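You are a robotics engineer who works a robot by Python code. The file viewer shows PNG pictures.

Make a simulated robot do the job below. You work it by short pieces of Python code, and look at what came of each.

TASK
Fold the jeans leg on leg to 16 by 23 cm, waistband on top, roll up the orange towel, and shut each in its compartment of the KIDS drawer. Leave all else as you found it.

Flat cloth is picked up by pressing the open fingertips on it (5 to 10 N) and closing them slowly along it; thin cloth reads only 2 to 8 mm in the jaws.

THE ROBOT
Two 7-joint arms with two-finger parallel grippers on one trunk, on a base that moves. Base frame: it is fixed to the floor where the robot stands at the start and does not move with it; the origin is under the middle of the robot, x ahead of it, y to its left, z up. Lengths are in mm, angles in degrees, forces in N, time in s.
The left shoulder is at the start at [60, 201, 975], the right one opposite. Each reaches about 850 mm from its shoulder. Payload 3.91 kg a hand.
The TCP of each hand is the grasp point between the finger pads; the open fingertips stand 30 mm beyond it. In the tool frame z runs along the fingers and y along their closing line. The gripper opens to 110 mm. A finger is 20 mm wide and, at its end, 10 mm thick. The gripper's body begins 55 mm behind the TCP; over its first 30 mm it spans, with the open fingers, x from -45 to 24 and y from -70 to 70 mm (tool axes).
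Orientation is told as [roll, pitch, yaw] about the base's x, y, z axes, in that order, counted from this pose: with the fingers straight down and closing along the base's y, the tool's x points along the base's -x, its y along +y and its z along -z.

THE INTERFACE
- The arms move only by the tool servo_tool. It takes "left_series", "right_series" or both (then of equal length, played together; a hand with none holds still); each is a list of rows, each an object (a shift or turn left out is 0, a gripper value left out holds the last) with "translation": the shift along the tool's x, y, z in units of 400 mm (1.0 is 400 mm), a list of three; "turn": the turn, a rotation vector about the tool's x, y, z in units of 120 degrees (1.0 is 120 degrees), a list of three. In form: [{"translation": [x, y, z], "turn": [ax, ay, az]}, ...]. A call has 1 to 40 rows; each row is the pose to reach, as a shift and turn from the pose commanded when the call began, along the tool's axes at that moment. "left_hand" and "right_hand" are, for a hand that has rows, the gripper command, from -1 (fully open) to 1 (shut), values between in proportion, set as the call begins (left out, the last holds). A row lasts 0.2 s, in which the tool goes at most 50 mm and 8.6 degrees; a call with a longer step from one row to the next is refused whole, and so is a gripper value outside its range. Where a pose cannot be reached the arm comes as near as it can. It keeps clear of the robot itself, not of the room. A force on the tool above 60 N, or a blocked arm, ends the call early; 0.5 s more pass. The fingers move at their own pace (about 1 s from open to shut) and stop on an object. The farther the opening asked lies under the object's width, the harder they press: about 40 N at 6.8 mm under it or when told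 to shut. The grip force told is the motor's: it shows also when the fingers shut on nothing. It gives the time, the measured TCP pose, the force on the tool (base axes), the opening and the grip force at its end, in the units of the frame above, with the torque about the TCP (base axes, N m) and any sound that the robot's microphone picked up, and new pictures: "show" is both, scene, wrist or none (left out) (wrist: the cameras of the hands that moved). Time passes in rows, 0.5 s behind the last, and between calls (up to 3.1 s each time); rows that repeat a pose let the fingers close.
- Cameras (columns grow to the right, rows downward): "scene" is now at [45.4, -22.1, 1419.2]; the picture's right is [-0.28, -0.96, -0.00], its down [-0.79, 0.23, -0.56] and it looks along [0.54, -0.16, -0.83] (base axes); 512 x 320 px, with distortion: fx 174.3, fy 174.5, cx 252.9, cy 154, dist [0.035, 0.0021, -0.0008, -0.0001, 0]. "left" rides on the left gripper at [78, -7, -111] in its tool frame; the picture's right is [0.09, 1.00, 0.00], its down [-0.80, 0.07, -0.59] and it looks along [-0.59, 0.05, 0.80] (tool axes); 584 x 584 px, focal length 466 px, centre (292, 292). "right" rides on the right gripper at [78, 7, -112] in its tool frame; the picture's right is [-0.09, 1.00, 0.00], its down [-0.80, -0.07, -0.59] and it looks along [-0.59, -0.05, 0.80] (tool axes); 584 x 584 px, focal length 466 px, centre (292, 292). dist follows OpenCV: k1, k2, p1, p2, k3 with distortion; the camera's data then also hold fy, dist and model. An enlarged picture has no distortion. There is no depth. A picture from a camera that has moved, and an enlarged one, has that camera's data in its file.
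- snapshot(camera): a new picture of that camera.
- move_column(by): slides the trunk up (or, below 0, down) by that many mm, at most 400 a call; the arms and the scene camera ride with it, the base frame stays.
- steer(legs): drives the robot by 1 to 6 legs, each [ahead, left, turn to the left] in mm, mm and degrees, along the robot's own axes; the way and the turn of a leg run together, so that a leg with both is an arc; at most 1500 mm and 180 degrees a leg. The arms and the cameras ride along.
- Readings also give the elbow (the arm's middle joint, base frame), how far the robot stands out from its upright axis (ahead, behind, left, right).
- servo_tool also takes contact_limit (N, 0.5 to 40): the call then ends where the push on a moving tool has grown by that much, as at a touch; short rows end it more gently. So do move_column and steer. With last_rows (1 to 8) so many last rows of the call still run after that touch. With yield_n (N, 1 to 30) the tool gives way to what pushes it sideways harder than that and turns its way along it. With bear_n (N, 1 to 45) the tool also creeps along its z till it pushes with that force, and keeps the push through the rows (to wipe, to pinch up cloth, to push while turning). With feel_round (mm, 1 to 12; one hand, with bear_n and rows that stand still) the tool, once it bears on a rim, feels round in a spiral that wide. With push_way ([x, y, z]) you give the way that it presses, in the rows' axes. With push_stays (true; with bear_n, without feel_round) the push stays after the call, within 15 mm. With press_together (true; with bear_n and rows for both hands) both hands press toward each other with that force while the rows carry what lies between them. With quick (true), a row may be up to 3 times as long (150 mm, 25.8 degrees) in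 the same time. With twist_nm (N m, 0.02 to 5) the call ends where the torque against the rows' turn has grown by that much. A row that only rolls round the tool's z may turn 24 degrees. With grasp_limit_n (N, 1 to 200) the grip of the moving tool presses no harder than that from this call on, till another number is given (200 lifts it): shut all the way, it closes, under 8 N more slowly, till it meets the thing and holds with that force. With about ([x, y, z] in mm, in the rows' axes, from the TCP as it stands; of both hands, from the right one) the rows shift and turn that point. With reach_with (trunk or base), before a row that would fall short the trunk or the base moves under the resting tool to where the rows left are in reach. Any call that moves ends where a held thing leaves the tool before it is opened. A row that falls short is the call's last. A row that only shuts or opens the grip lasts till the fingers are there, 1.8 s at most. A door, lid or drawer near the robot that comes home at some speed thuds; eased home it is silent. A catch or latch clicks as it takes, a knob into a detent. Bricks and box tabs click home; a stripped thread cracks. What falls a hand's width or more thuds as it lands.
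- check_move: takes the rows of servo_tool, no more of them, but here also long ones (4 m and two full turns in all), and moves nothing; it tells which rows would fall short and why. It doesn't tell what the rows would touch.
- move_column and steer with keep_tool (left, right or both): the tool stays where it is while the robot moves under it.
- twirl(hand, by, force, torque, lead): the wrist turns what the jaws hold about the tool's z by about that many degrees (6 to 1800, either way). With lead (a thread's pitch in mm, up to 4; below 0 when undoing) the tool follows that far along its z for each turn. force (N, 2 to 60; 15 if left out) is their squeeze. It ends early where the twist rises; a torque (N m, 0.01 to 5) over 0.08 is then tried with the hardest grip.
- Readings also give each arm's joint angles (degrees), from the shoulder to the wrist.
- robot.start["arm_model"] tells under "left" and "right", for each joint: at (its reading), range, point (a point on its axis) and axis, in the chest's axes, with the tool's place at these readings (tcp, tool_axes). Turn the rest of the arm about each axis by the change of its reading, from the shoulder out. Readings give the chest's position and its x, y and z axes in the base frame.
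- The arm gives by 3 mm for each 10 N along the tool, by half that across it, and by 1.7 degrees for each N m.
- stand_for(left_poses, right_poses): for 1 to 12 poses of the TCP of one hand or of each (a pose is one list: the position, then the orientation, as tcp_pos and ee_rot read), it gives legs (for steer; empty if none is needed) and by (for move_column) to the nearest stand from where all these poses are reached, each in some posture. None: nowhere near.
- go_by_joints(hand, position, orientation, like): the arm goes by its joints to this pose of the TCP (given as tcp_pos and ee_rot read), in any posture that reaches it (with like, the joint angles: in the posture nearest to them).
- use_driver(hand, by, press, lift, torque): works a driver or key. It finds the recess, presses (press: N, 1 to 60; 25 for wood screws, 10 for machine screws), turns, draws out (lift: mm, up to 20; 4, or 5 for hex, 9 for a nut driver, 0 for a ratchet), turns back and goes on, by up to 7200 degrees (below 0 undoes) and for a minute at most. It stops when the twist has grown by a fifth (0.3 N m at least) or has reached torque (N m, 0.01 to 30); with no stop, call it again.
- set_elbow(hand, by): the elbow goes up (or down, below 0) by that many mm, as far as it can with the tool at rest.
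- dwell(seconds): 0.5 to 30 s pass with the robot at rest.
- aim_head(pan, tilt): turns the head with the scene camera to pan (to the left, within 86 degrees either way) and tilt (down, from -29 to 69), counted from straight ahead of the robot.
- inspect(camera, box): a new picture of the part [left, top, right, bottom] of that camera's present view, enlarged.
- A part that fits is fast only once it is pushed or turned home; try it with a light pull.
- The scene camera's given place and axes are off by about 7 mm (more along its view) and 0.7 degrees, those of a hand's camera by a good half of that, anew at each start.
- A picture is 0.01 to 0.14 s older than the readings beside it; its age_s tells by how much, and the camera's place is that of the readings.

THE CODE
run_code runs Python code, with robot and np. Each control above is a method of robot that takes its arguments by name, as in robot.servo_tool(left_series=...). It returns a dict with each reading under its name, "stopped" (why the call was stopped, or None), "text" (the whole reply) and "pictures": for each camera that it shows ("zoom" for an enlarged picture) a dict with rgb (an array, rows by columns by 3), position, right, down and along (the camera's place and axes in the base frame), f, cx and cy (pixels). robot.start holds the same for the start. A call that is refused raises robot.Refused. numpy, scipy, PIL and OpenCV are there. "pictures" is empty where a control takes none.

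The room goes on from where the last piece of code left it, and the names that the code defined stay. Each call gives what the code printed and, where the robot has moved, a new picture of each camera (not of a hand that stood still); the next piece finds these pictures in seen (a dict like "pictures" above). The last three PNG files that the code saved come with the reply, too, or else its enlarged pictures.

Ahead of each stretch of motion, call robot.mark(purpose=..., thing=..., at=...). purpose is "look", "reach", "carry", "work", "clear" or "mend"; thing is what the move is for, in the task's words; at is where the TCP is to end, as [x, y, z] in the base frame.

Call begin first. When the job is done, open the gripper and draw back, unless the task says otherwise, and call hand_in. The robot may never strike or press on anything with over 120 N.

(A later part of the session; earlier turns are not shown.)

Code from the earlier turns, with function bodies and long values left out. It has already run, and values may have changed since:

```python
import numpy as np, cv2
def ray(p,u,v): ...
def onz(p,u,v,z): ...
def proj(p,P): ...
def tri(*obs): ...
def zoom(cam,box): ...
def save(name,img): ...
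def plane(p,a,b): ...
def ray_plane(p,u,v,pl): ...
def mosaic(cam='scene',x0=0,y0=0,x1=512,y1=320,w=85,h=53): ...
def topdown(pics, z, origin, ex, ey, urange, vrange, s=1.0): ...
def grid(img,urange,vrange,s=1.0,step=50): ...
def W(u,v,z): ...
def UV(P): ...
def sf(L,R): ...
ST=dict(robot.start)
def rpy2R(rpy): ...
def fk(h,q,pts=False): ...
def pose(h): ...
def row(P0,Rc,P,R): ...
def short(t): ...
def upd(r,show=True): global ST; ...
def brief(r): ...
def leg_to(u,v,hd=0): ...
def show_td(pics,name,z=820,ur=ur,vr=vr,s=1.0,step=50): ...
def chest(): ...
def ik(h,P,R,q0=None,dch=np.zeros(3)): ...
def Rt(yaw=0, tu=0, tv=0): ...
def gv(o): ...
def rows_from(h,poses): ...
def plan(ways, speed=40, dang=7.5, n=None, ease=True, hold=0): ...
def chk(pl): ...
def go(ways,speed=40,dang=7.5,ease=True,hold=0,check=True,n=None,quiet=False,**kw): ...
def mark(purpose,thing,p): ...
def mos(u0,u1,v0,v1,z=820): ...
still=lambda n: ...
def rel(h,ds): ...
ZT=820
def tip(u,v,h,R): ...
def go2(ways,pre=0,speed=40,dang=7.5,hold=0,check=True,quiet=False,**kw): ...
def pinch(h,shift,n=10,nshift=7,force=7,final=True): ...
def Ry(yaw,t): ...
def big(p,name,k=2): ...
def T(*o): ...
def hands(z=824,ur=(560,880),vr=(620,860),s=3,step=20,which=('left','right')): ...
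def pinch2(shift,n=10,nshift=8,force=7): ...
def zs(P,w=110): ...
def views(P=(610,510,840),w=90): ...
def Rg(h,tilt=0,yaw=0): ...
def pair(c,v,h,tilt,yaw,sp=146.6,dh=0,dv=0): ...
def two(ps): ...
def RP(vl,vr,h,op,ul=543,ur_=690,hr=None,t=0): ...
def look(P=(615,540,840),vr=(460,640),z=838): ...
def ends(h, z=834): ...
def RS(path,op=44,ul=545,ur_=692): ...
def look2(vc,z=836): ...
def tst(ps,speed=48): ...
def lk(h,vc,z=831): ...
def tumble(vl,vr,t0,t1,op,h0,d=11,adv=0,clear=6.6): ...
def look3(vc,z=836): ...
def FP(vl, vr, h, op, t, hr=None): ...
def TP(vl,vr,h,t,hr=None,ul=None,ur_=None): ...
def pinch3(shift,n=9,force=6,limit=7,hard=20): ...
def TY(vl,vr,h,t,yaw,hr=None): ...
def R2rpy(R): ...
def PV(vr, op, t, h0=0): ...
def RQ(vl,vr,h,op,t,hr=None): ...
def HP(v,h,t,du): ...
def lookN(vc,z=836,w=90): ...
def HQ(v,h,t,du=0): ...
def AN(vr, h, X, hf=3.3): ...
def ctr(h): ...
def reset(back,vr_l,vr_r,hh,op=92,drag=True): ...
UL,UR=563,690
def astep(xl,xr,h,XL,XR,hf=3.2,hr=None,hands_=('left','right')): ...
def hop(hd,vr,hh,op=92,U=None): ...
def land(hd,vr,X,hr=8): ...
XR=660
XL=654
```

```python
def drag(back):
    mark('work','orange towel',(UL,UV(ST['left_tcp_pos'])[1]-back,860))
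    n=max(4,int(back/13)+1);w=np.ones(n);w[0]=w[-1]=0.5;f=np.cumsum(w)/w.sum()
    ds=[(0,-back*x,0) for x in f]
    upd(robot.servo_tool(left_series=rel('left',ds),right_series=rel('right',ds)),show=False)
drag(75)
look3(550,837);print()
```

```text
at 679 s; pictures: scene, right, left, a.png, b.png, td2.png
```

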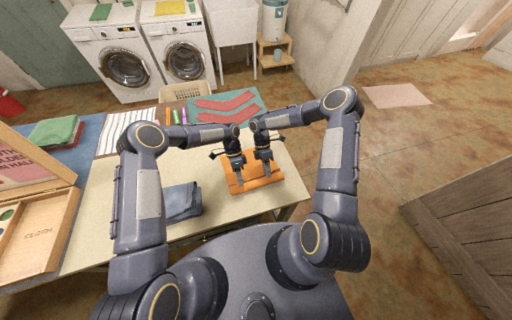

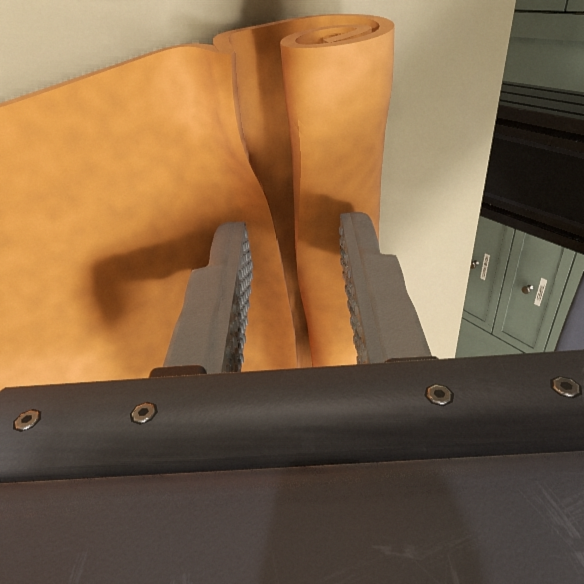

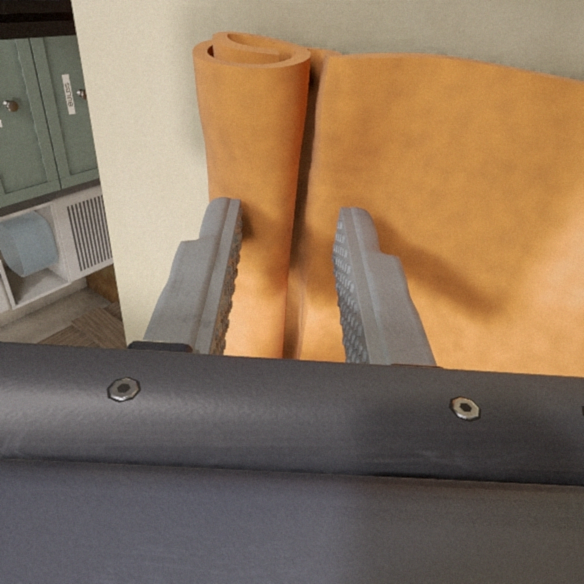

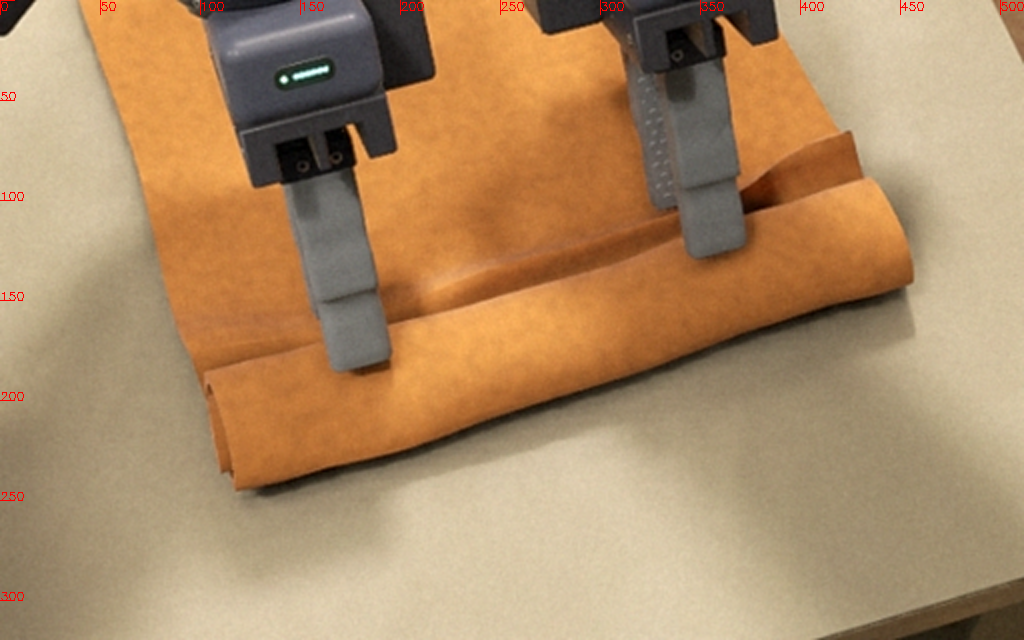

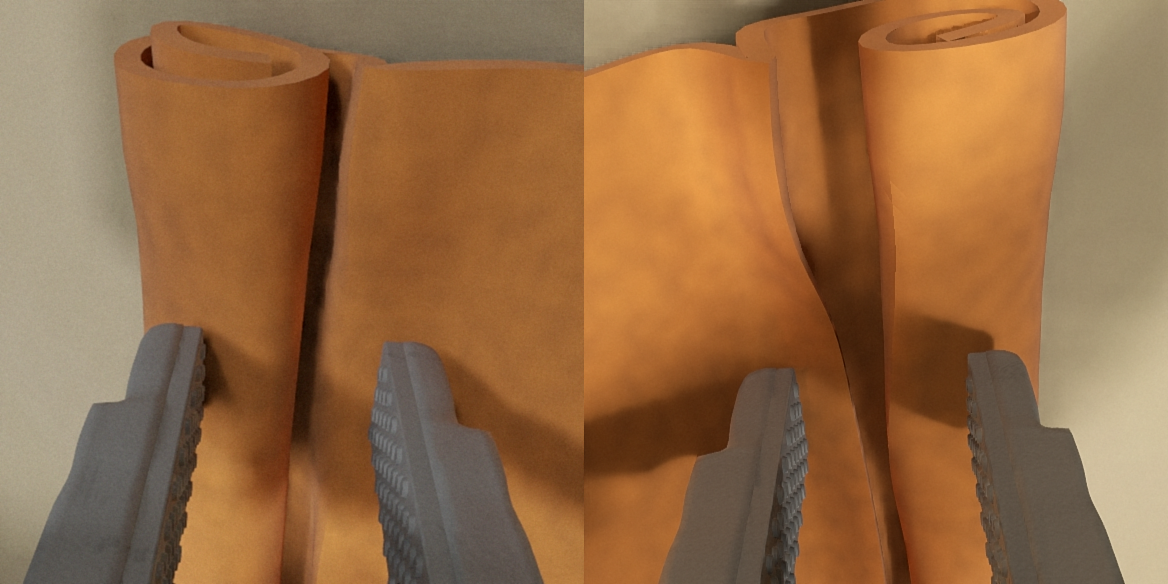

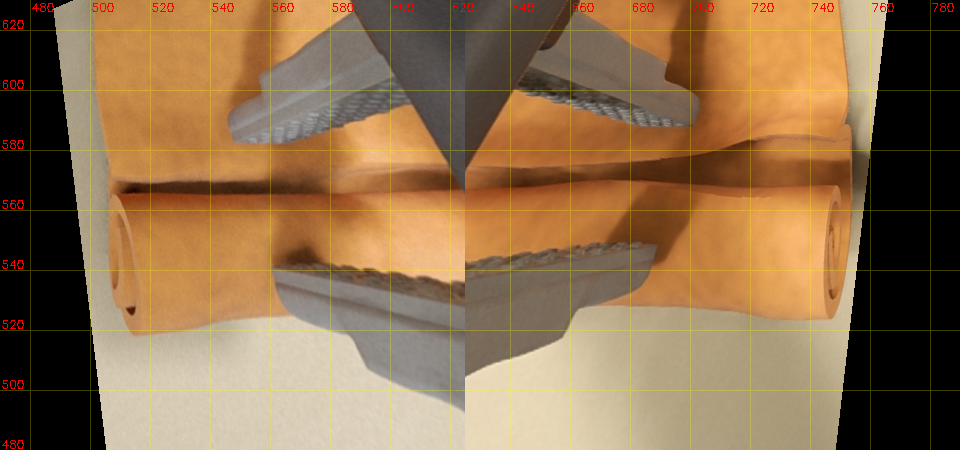

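```python
def rear(hd):
    v,h,t=ctr(hd);o=ST[hd+'_opening'];c,s=np.cos(np.radians(t)),np.sin(np.radians(t))
    return np.round([v-c*o/2,h-s*o/2,v+c*o/2,h+s*o/2],1)
print(rear('left'),rear('right'))
L,R_=rear('left'),rear('right')
mark('mend','orange towel',(UL,590,860))
astep(L[0],R_[0]-1,25.5,L[2]+9,R_[2]+15,hr=24)
look3(555,837);print(rear('left'),rear('right'))
```

```text
[553.7  27.4 578.4   8.7] [558.8  27.7 584.5   8.8]
[(38, 9.5, -28), (45, 6.0, -22)] None
[554.5  25.3 587.6   7.3] [556.5  23.5 597.9   6.7]
at 681 s; pictures: scene, right, left, a.png, b.png, td2.png
```

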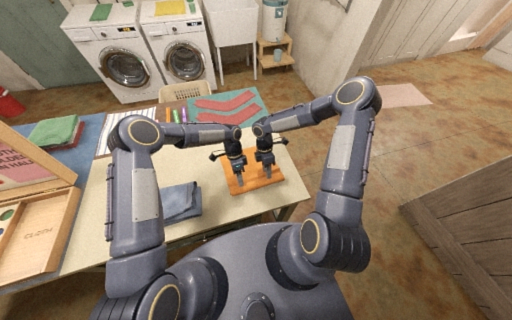

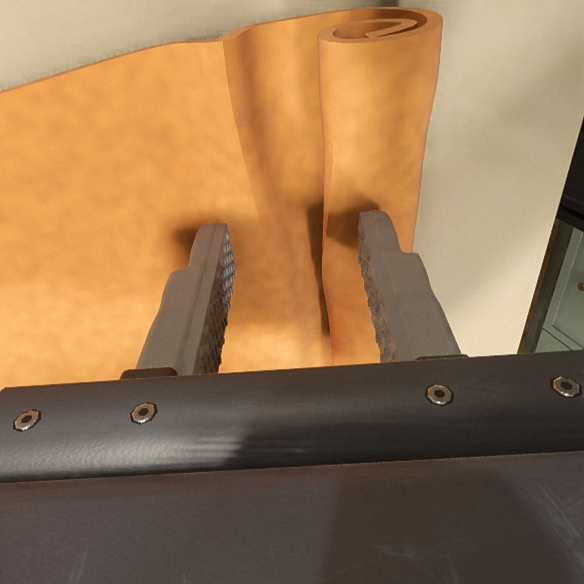

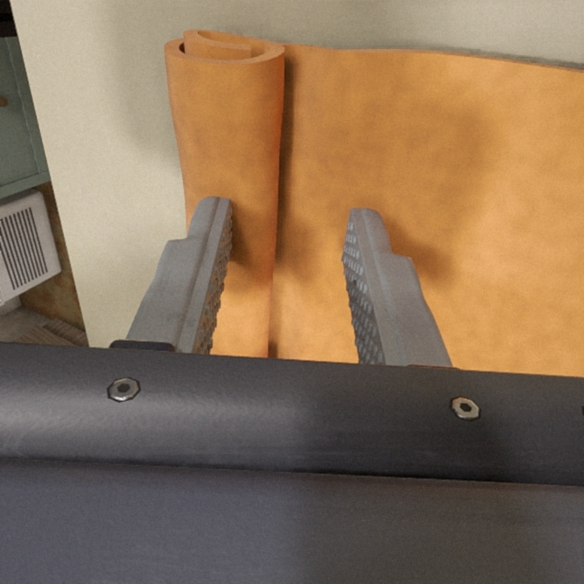

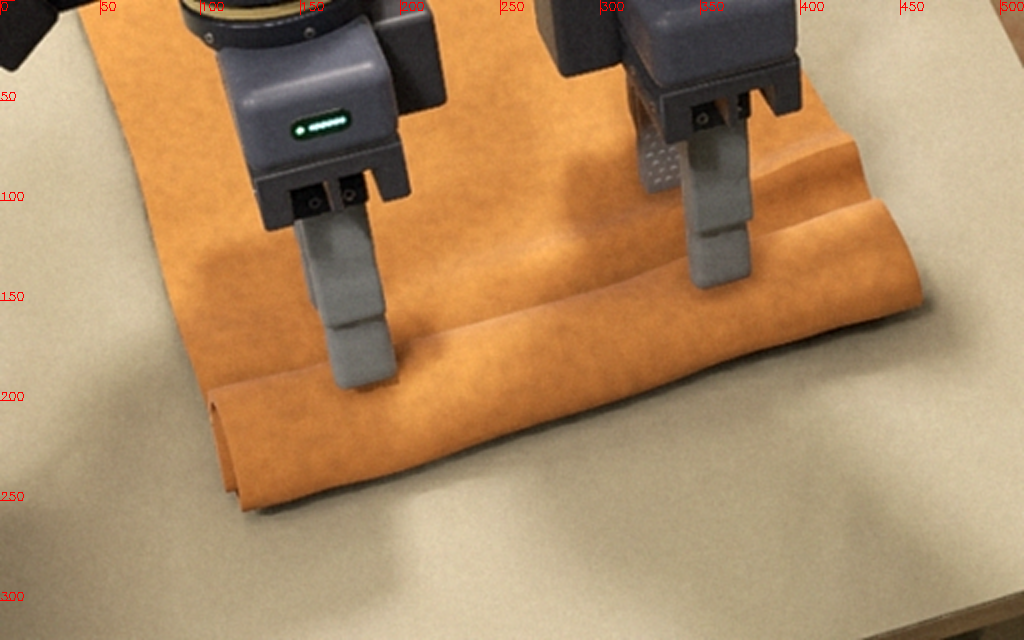

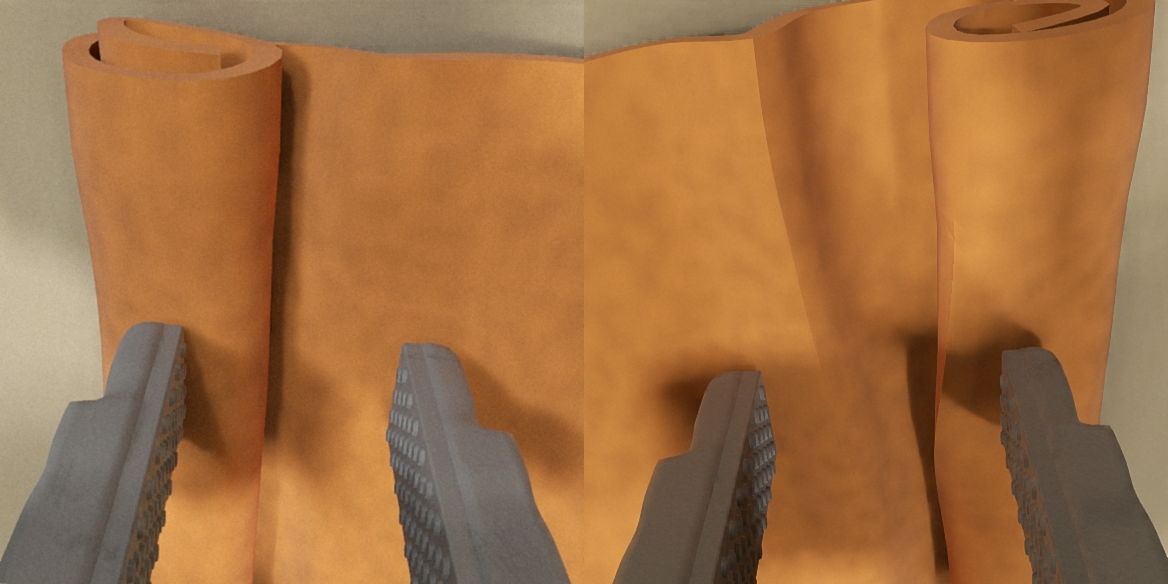

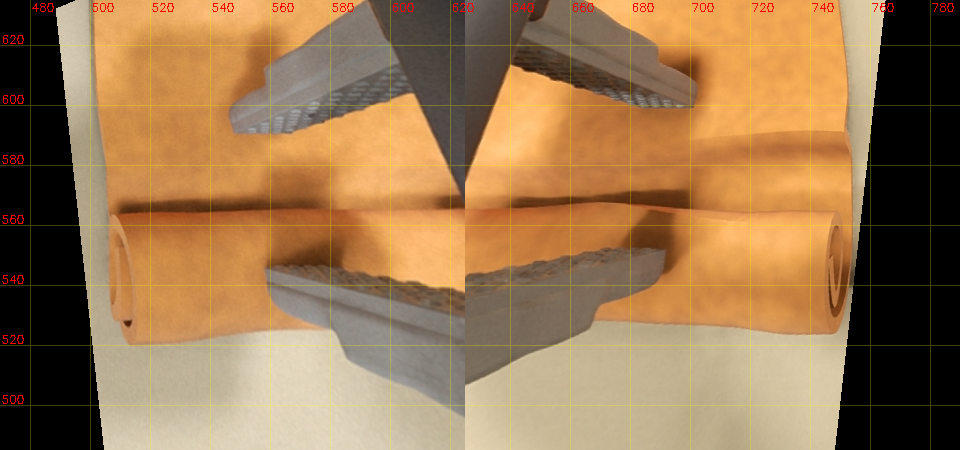

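```python
hop('right',518,34,op=90)
lk('right',550,835)
```

```text
rows 2 every row is in reach
at 682 s; pictures: scene, right, td2.png, a.png
```

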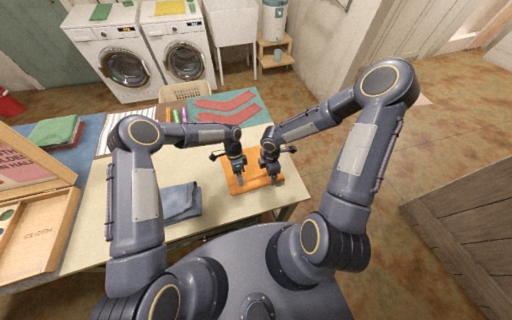

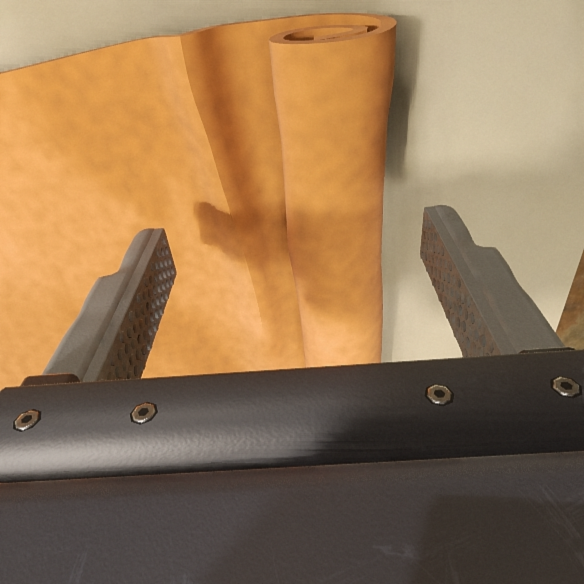

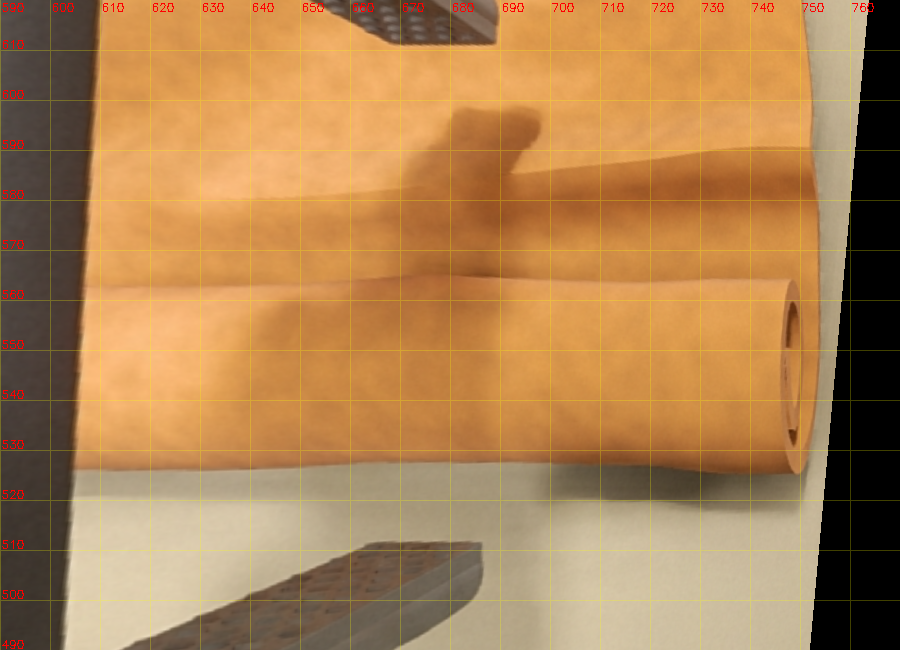

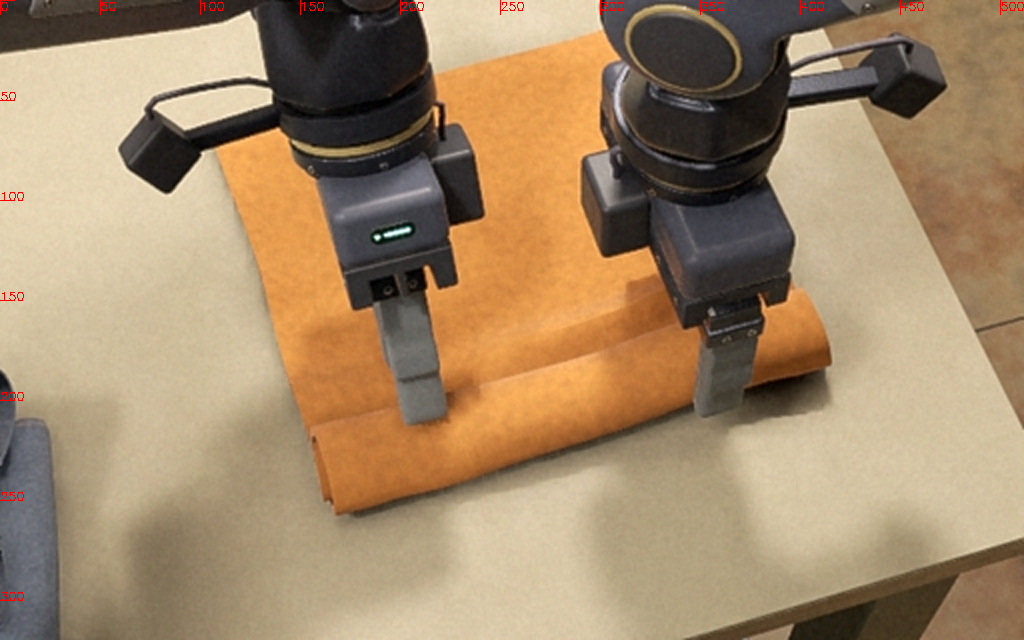

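```python
import inspect as _i, linecache
lk('right',550,835)
print(rear('left'),rear('right'))
```

```text
[554.8  25.3 588.2   7.3] [518.7  36.  608.1  30.7]
at 682 s; pictures: td2.png, a.png
```

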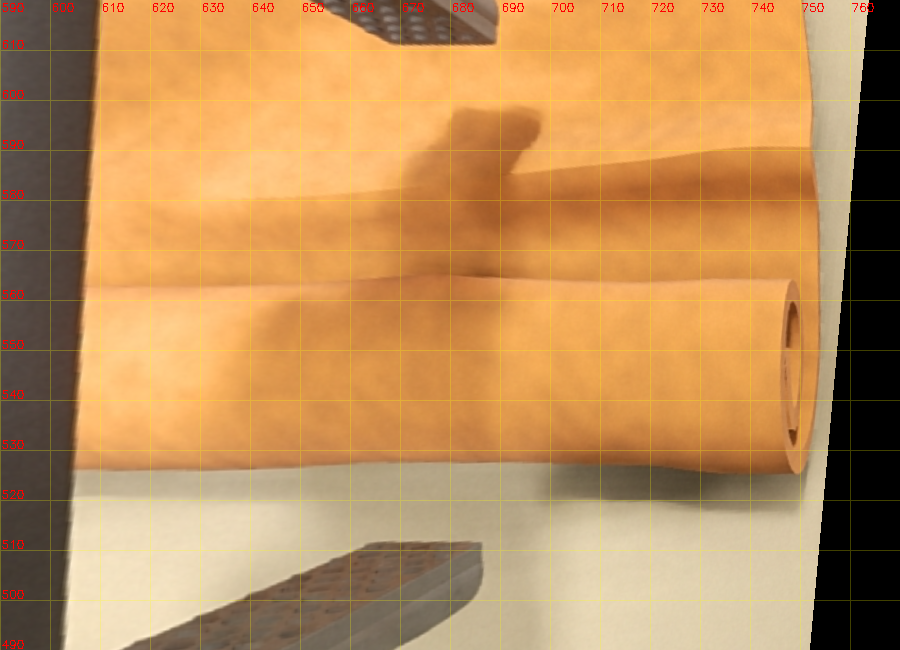

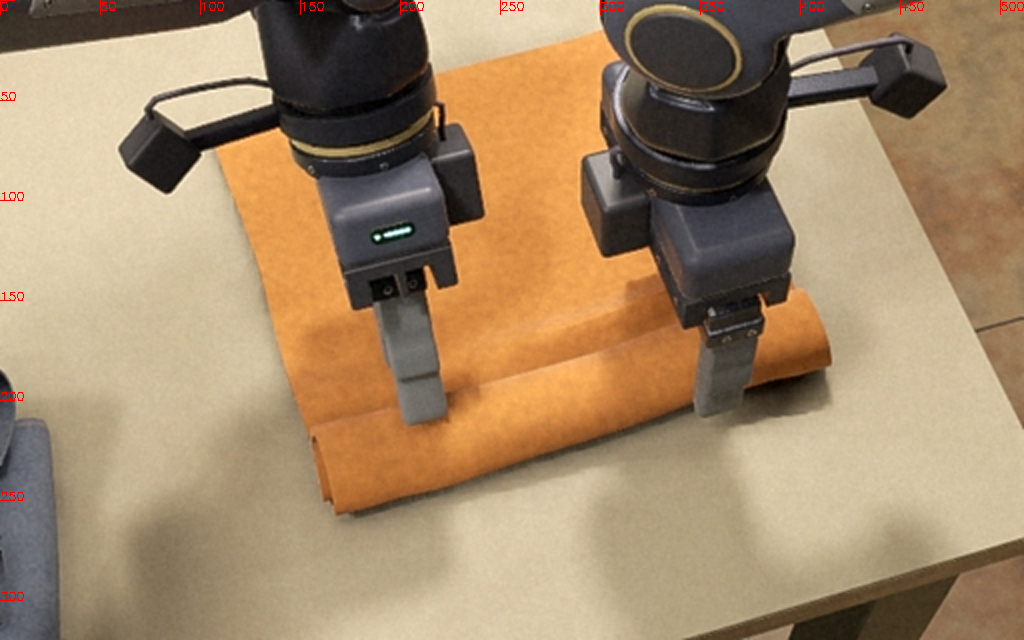

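```python
XR=608
land('right',525,XR)
print(ST['right_wrist_force'],rear('right'),ST['right_opening'])
mark('work','orange towel',(UR,572,855))
XR=615
astep(0,527,9,0,XR,hands_=('right',))
print(ST['right_wrist_force'],rear('right'))
lk('right',550,835)
```

```text
[-0.2, 0.4, 2.8] [524.5   9.  607.9   4.1] 83.5
[(38, 8.8, -28), (88, 5.5, -4)] None
[-1.8, 0.0, 5.5] [526.9   9.  614.9   3.5]
at 684 s; pictures: scene, right, td2.png, a.png
```

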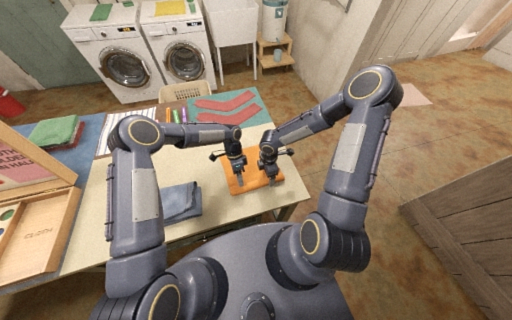

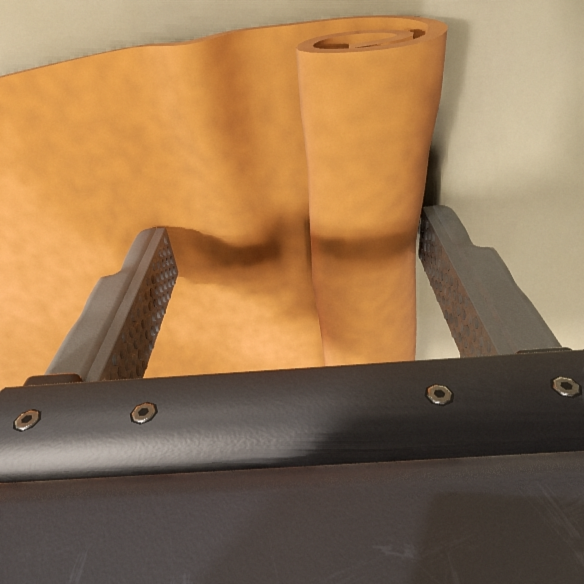

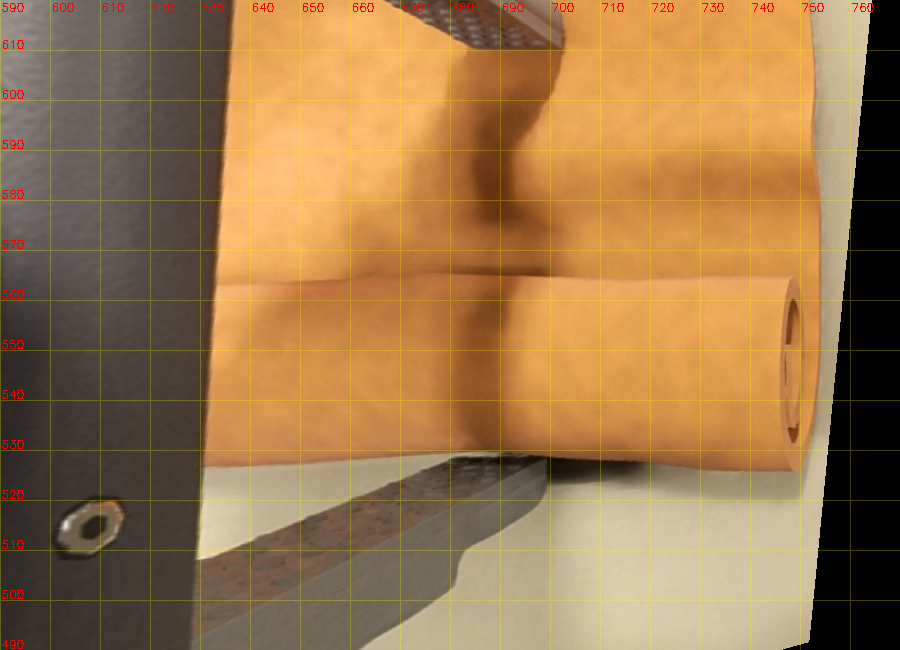

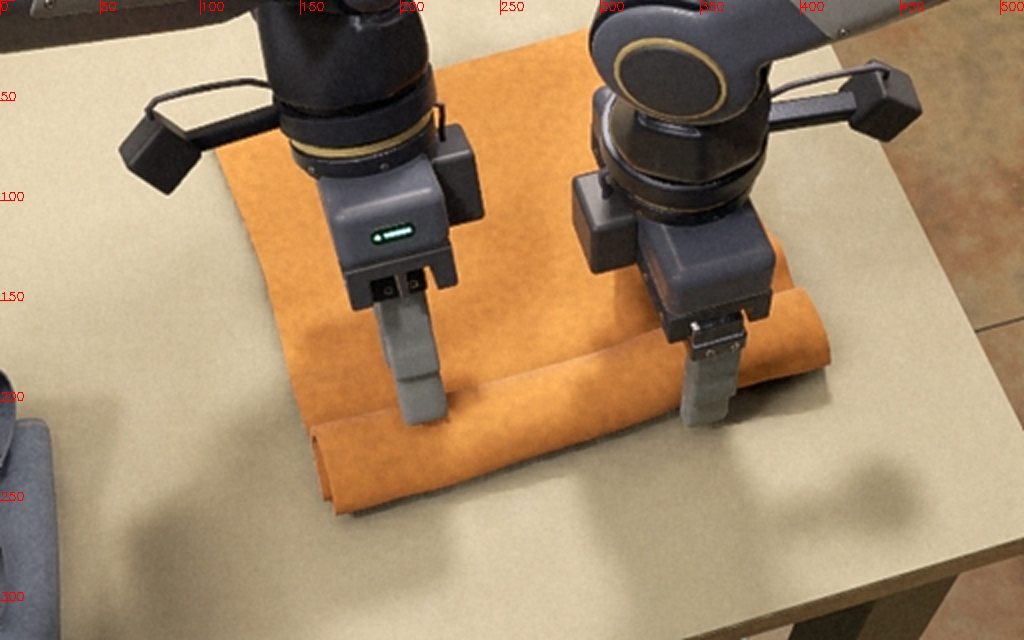

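```python
hop('left',516,34,op=92)
print(rear('left'))
lk('left',550,835)
```

```text
rows 3 every row is in reach
[515.7  37.3 607.4  31.2]
at 686 s; pictures: scene, left, td2.png, a.png
```

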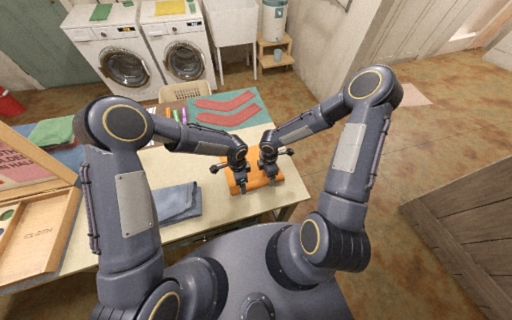

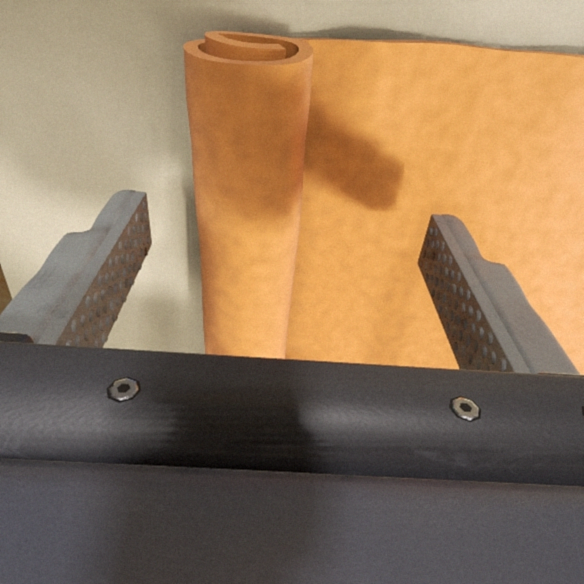

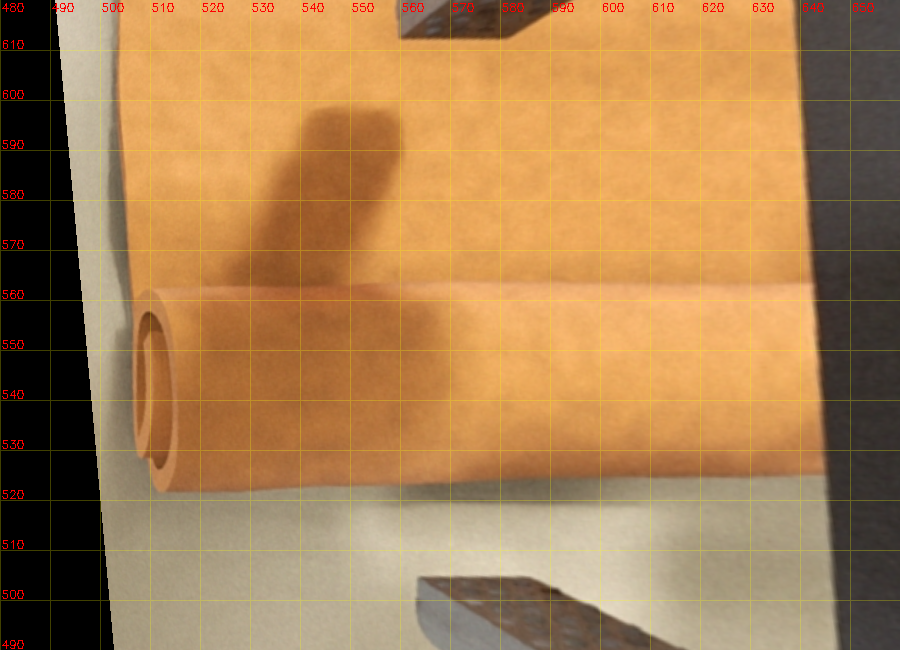

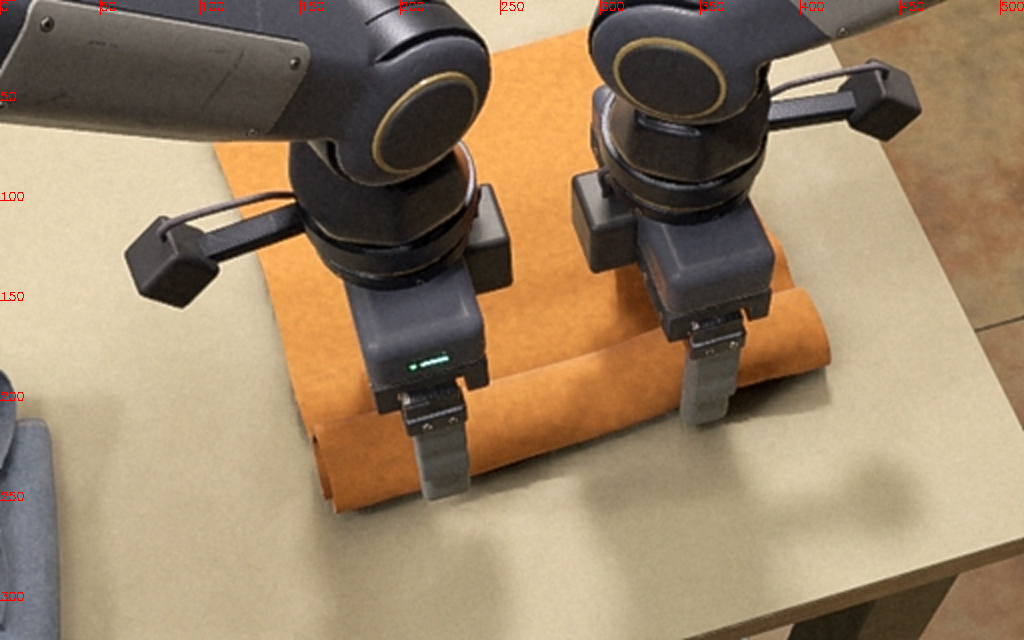

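```python
XL=613
land('left',521,XL)
print(ST['left_wrist_force'],rear('left'))
mark('work','orange towel',(UL,590,865))
xl0,xr0=524,527
for d,h in ((5,12),(12,18),(21,24),(32,28)):
    astep(xl0+d,xr0+d*0.93,h,XL,XR)
print(rear('left'),rear('right'))
a,c,b=look3(570,838)
```

```text
[-0.4, 0.3, 3.0] [521.9   8.9 613.7   4. ]
[(85, 4.6, -6), (82, 5.5, -6)] None
[(78, 4.3, -10), (76, 4.0, -10)] None
[(70, 6.4, -15), (70, 7.6, -15)] None
[(60, 6.8, -21), (60, 6.2, -21)] None
[557.4  27.9 613.1   6.3] [558.1  27.7 614.5   6.4]
at 691 s; pictures: scene, right, left, a.png, b.png, td2.png
```

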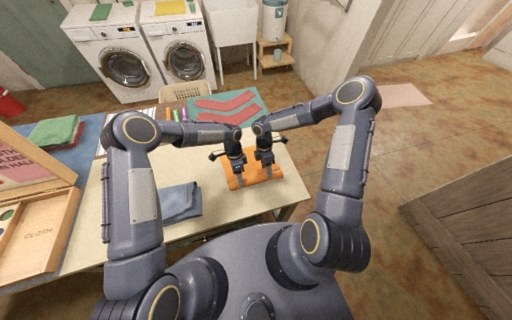

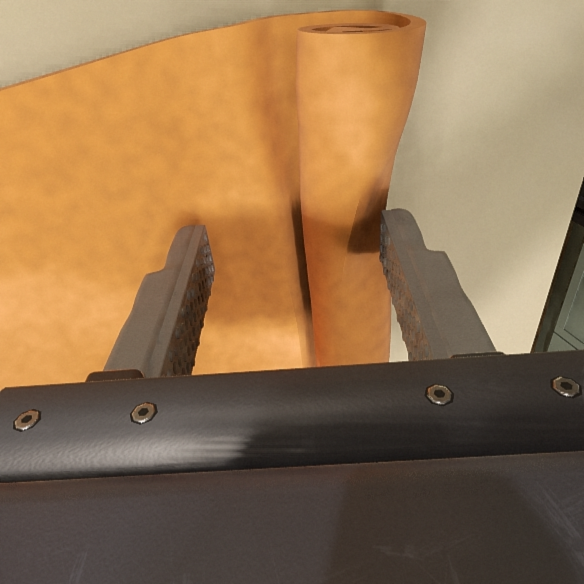

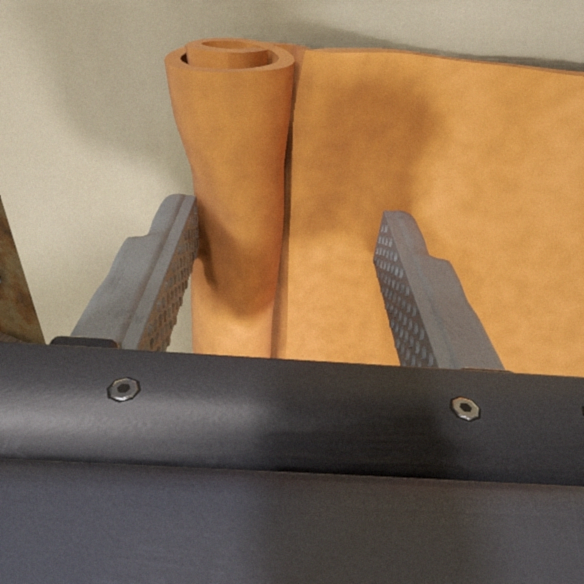

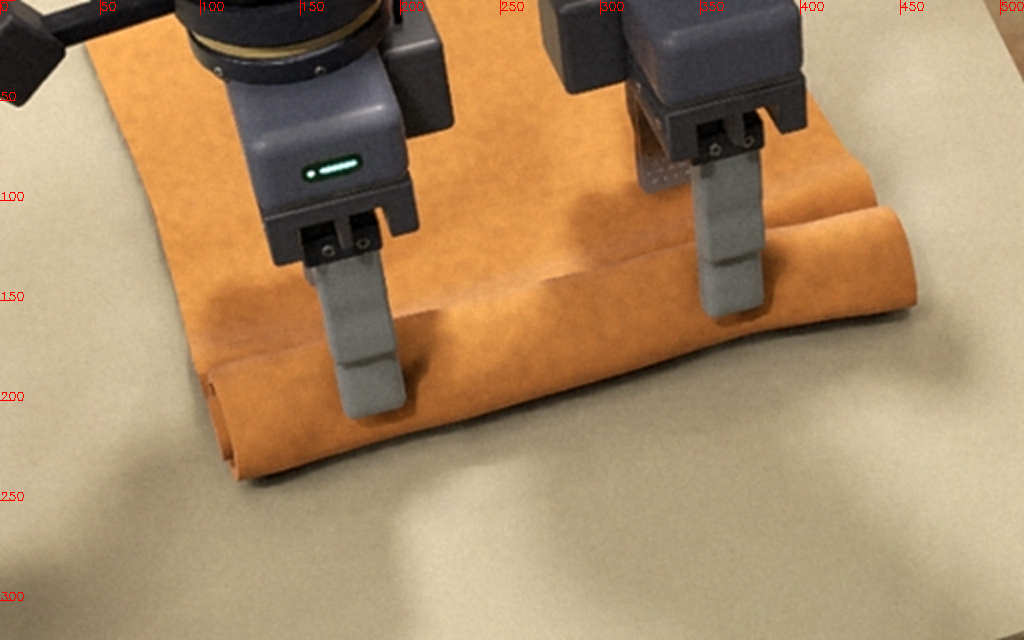

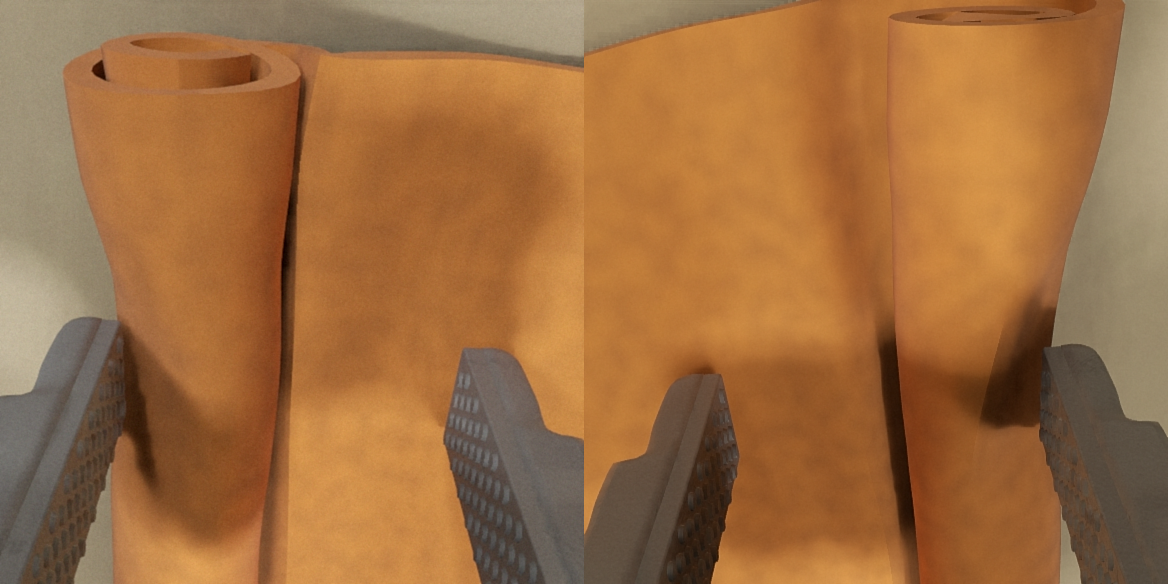

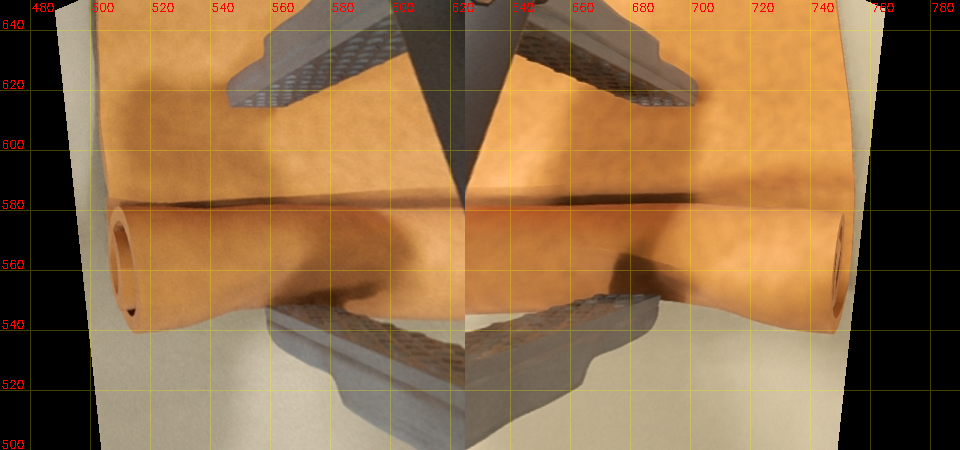

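```python
XL,XR=622,624
astep(560,561,29,XL,XR)
XL,XR=626,628
astep(569,570,31,XL,XR)
print(rear('left'),rear('right'))
a,c,b=look3(580,838)
```

```text
[(66, 7.4, -21), (67, 8.4, -21)] None
[(60, 5.3, -23), (62, 6.0, -23)] None
[570.6  30.2 625.9   6.8] [571.3  30.3 628.1   6.7]
at 693 s; pictures: scene, right, left, a.png, b.png, td2.png
```

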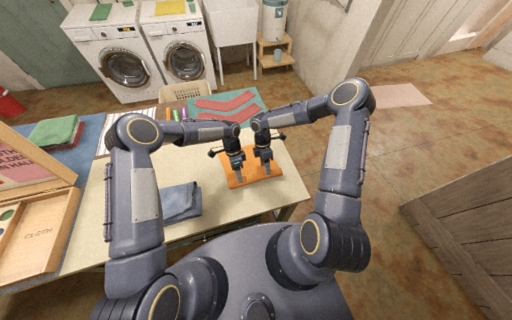

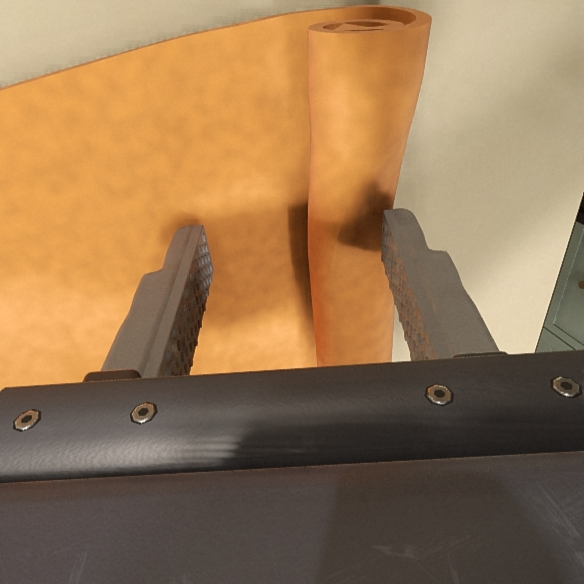

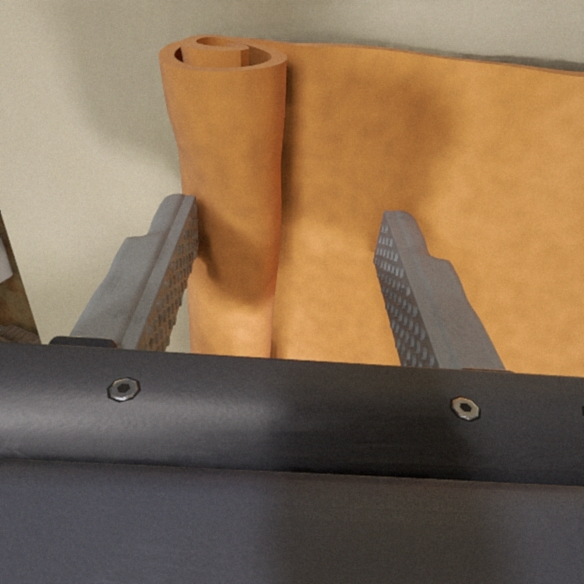

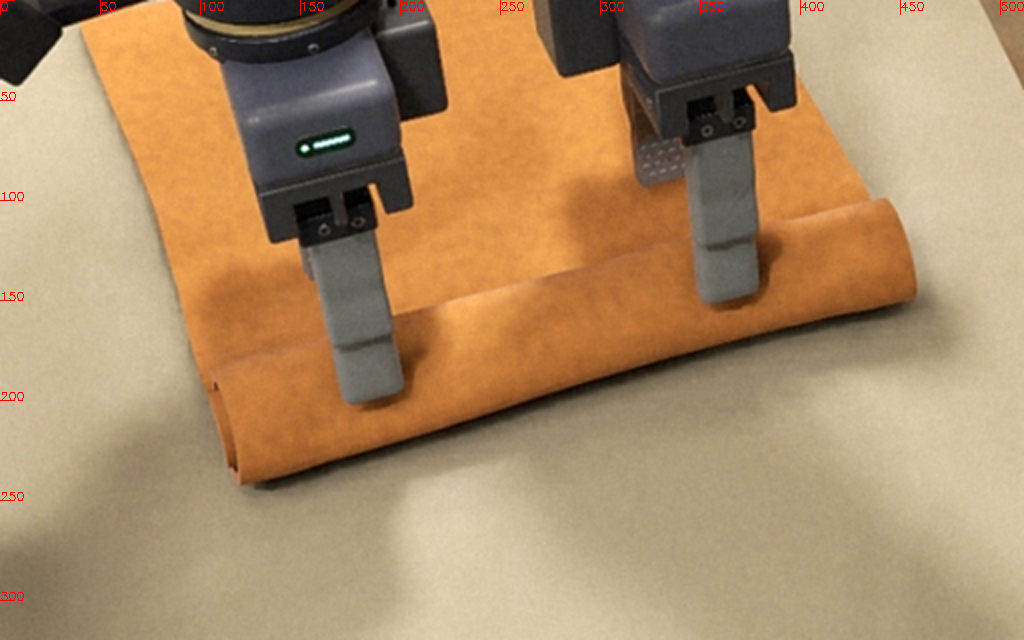

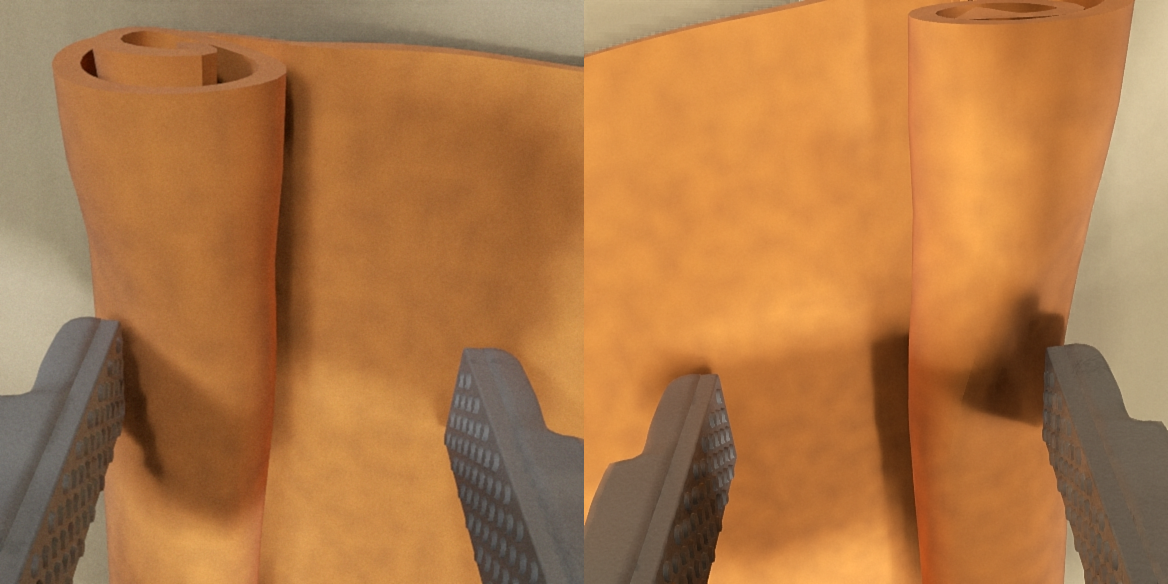

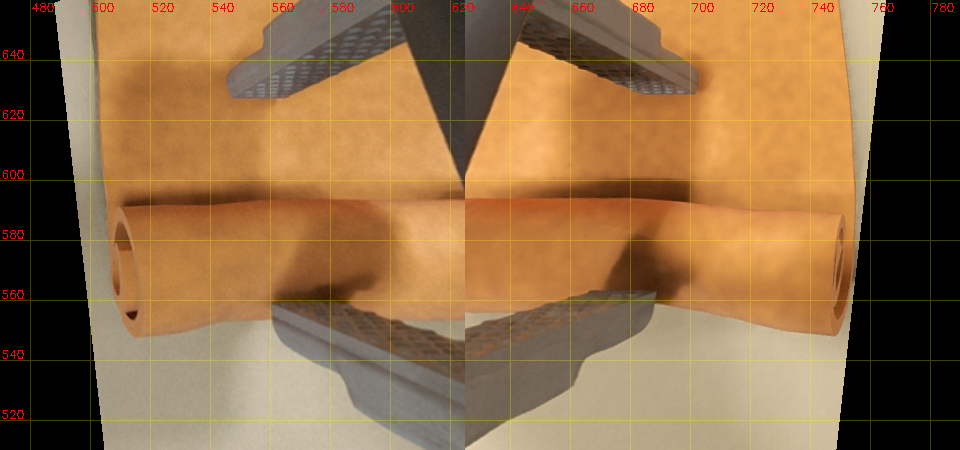

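```python
for x,h in ((580,31.5),(590,31),(599,29)):
    astep(x,x+1,h,XL,XR)
print(rear('left'),rear('right'))
a,c,b=look3(590,838)
```

```text
[(52, 9.3, -29), (51, 5.8, -28)] None
[(41, 7.0, -32), (43, 8.1, -33)] None
[(34, 9.7, -38), (34, 11.5, -37)] None
[598.8  29.3 625.4   8.8] [600.   29.  627.1   8.6]
at 697 s; pictures: scene, right, left, a.png, b.png, td2.png
```

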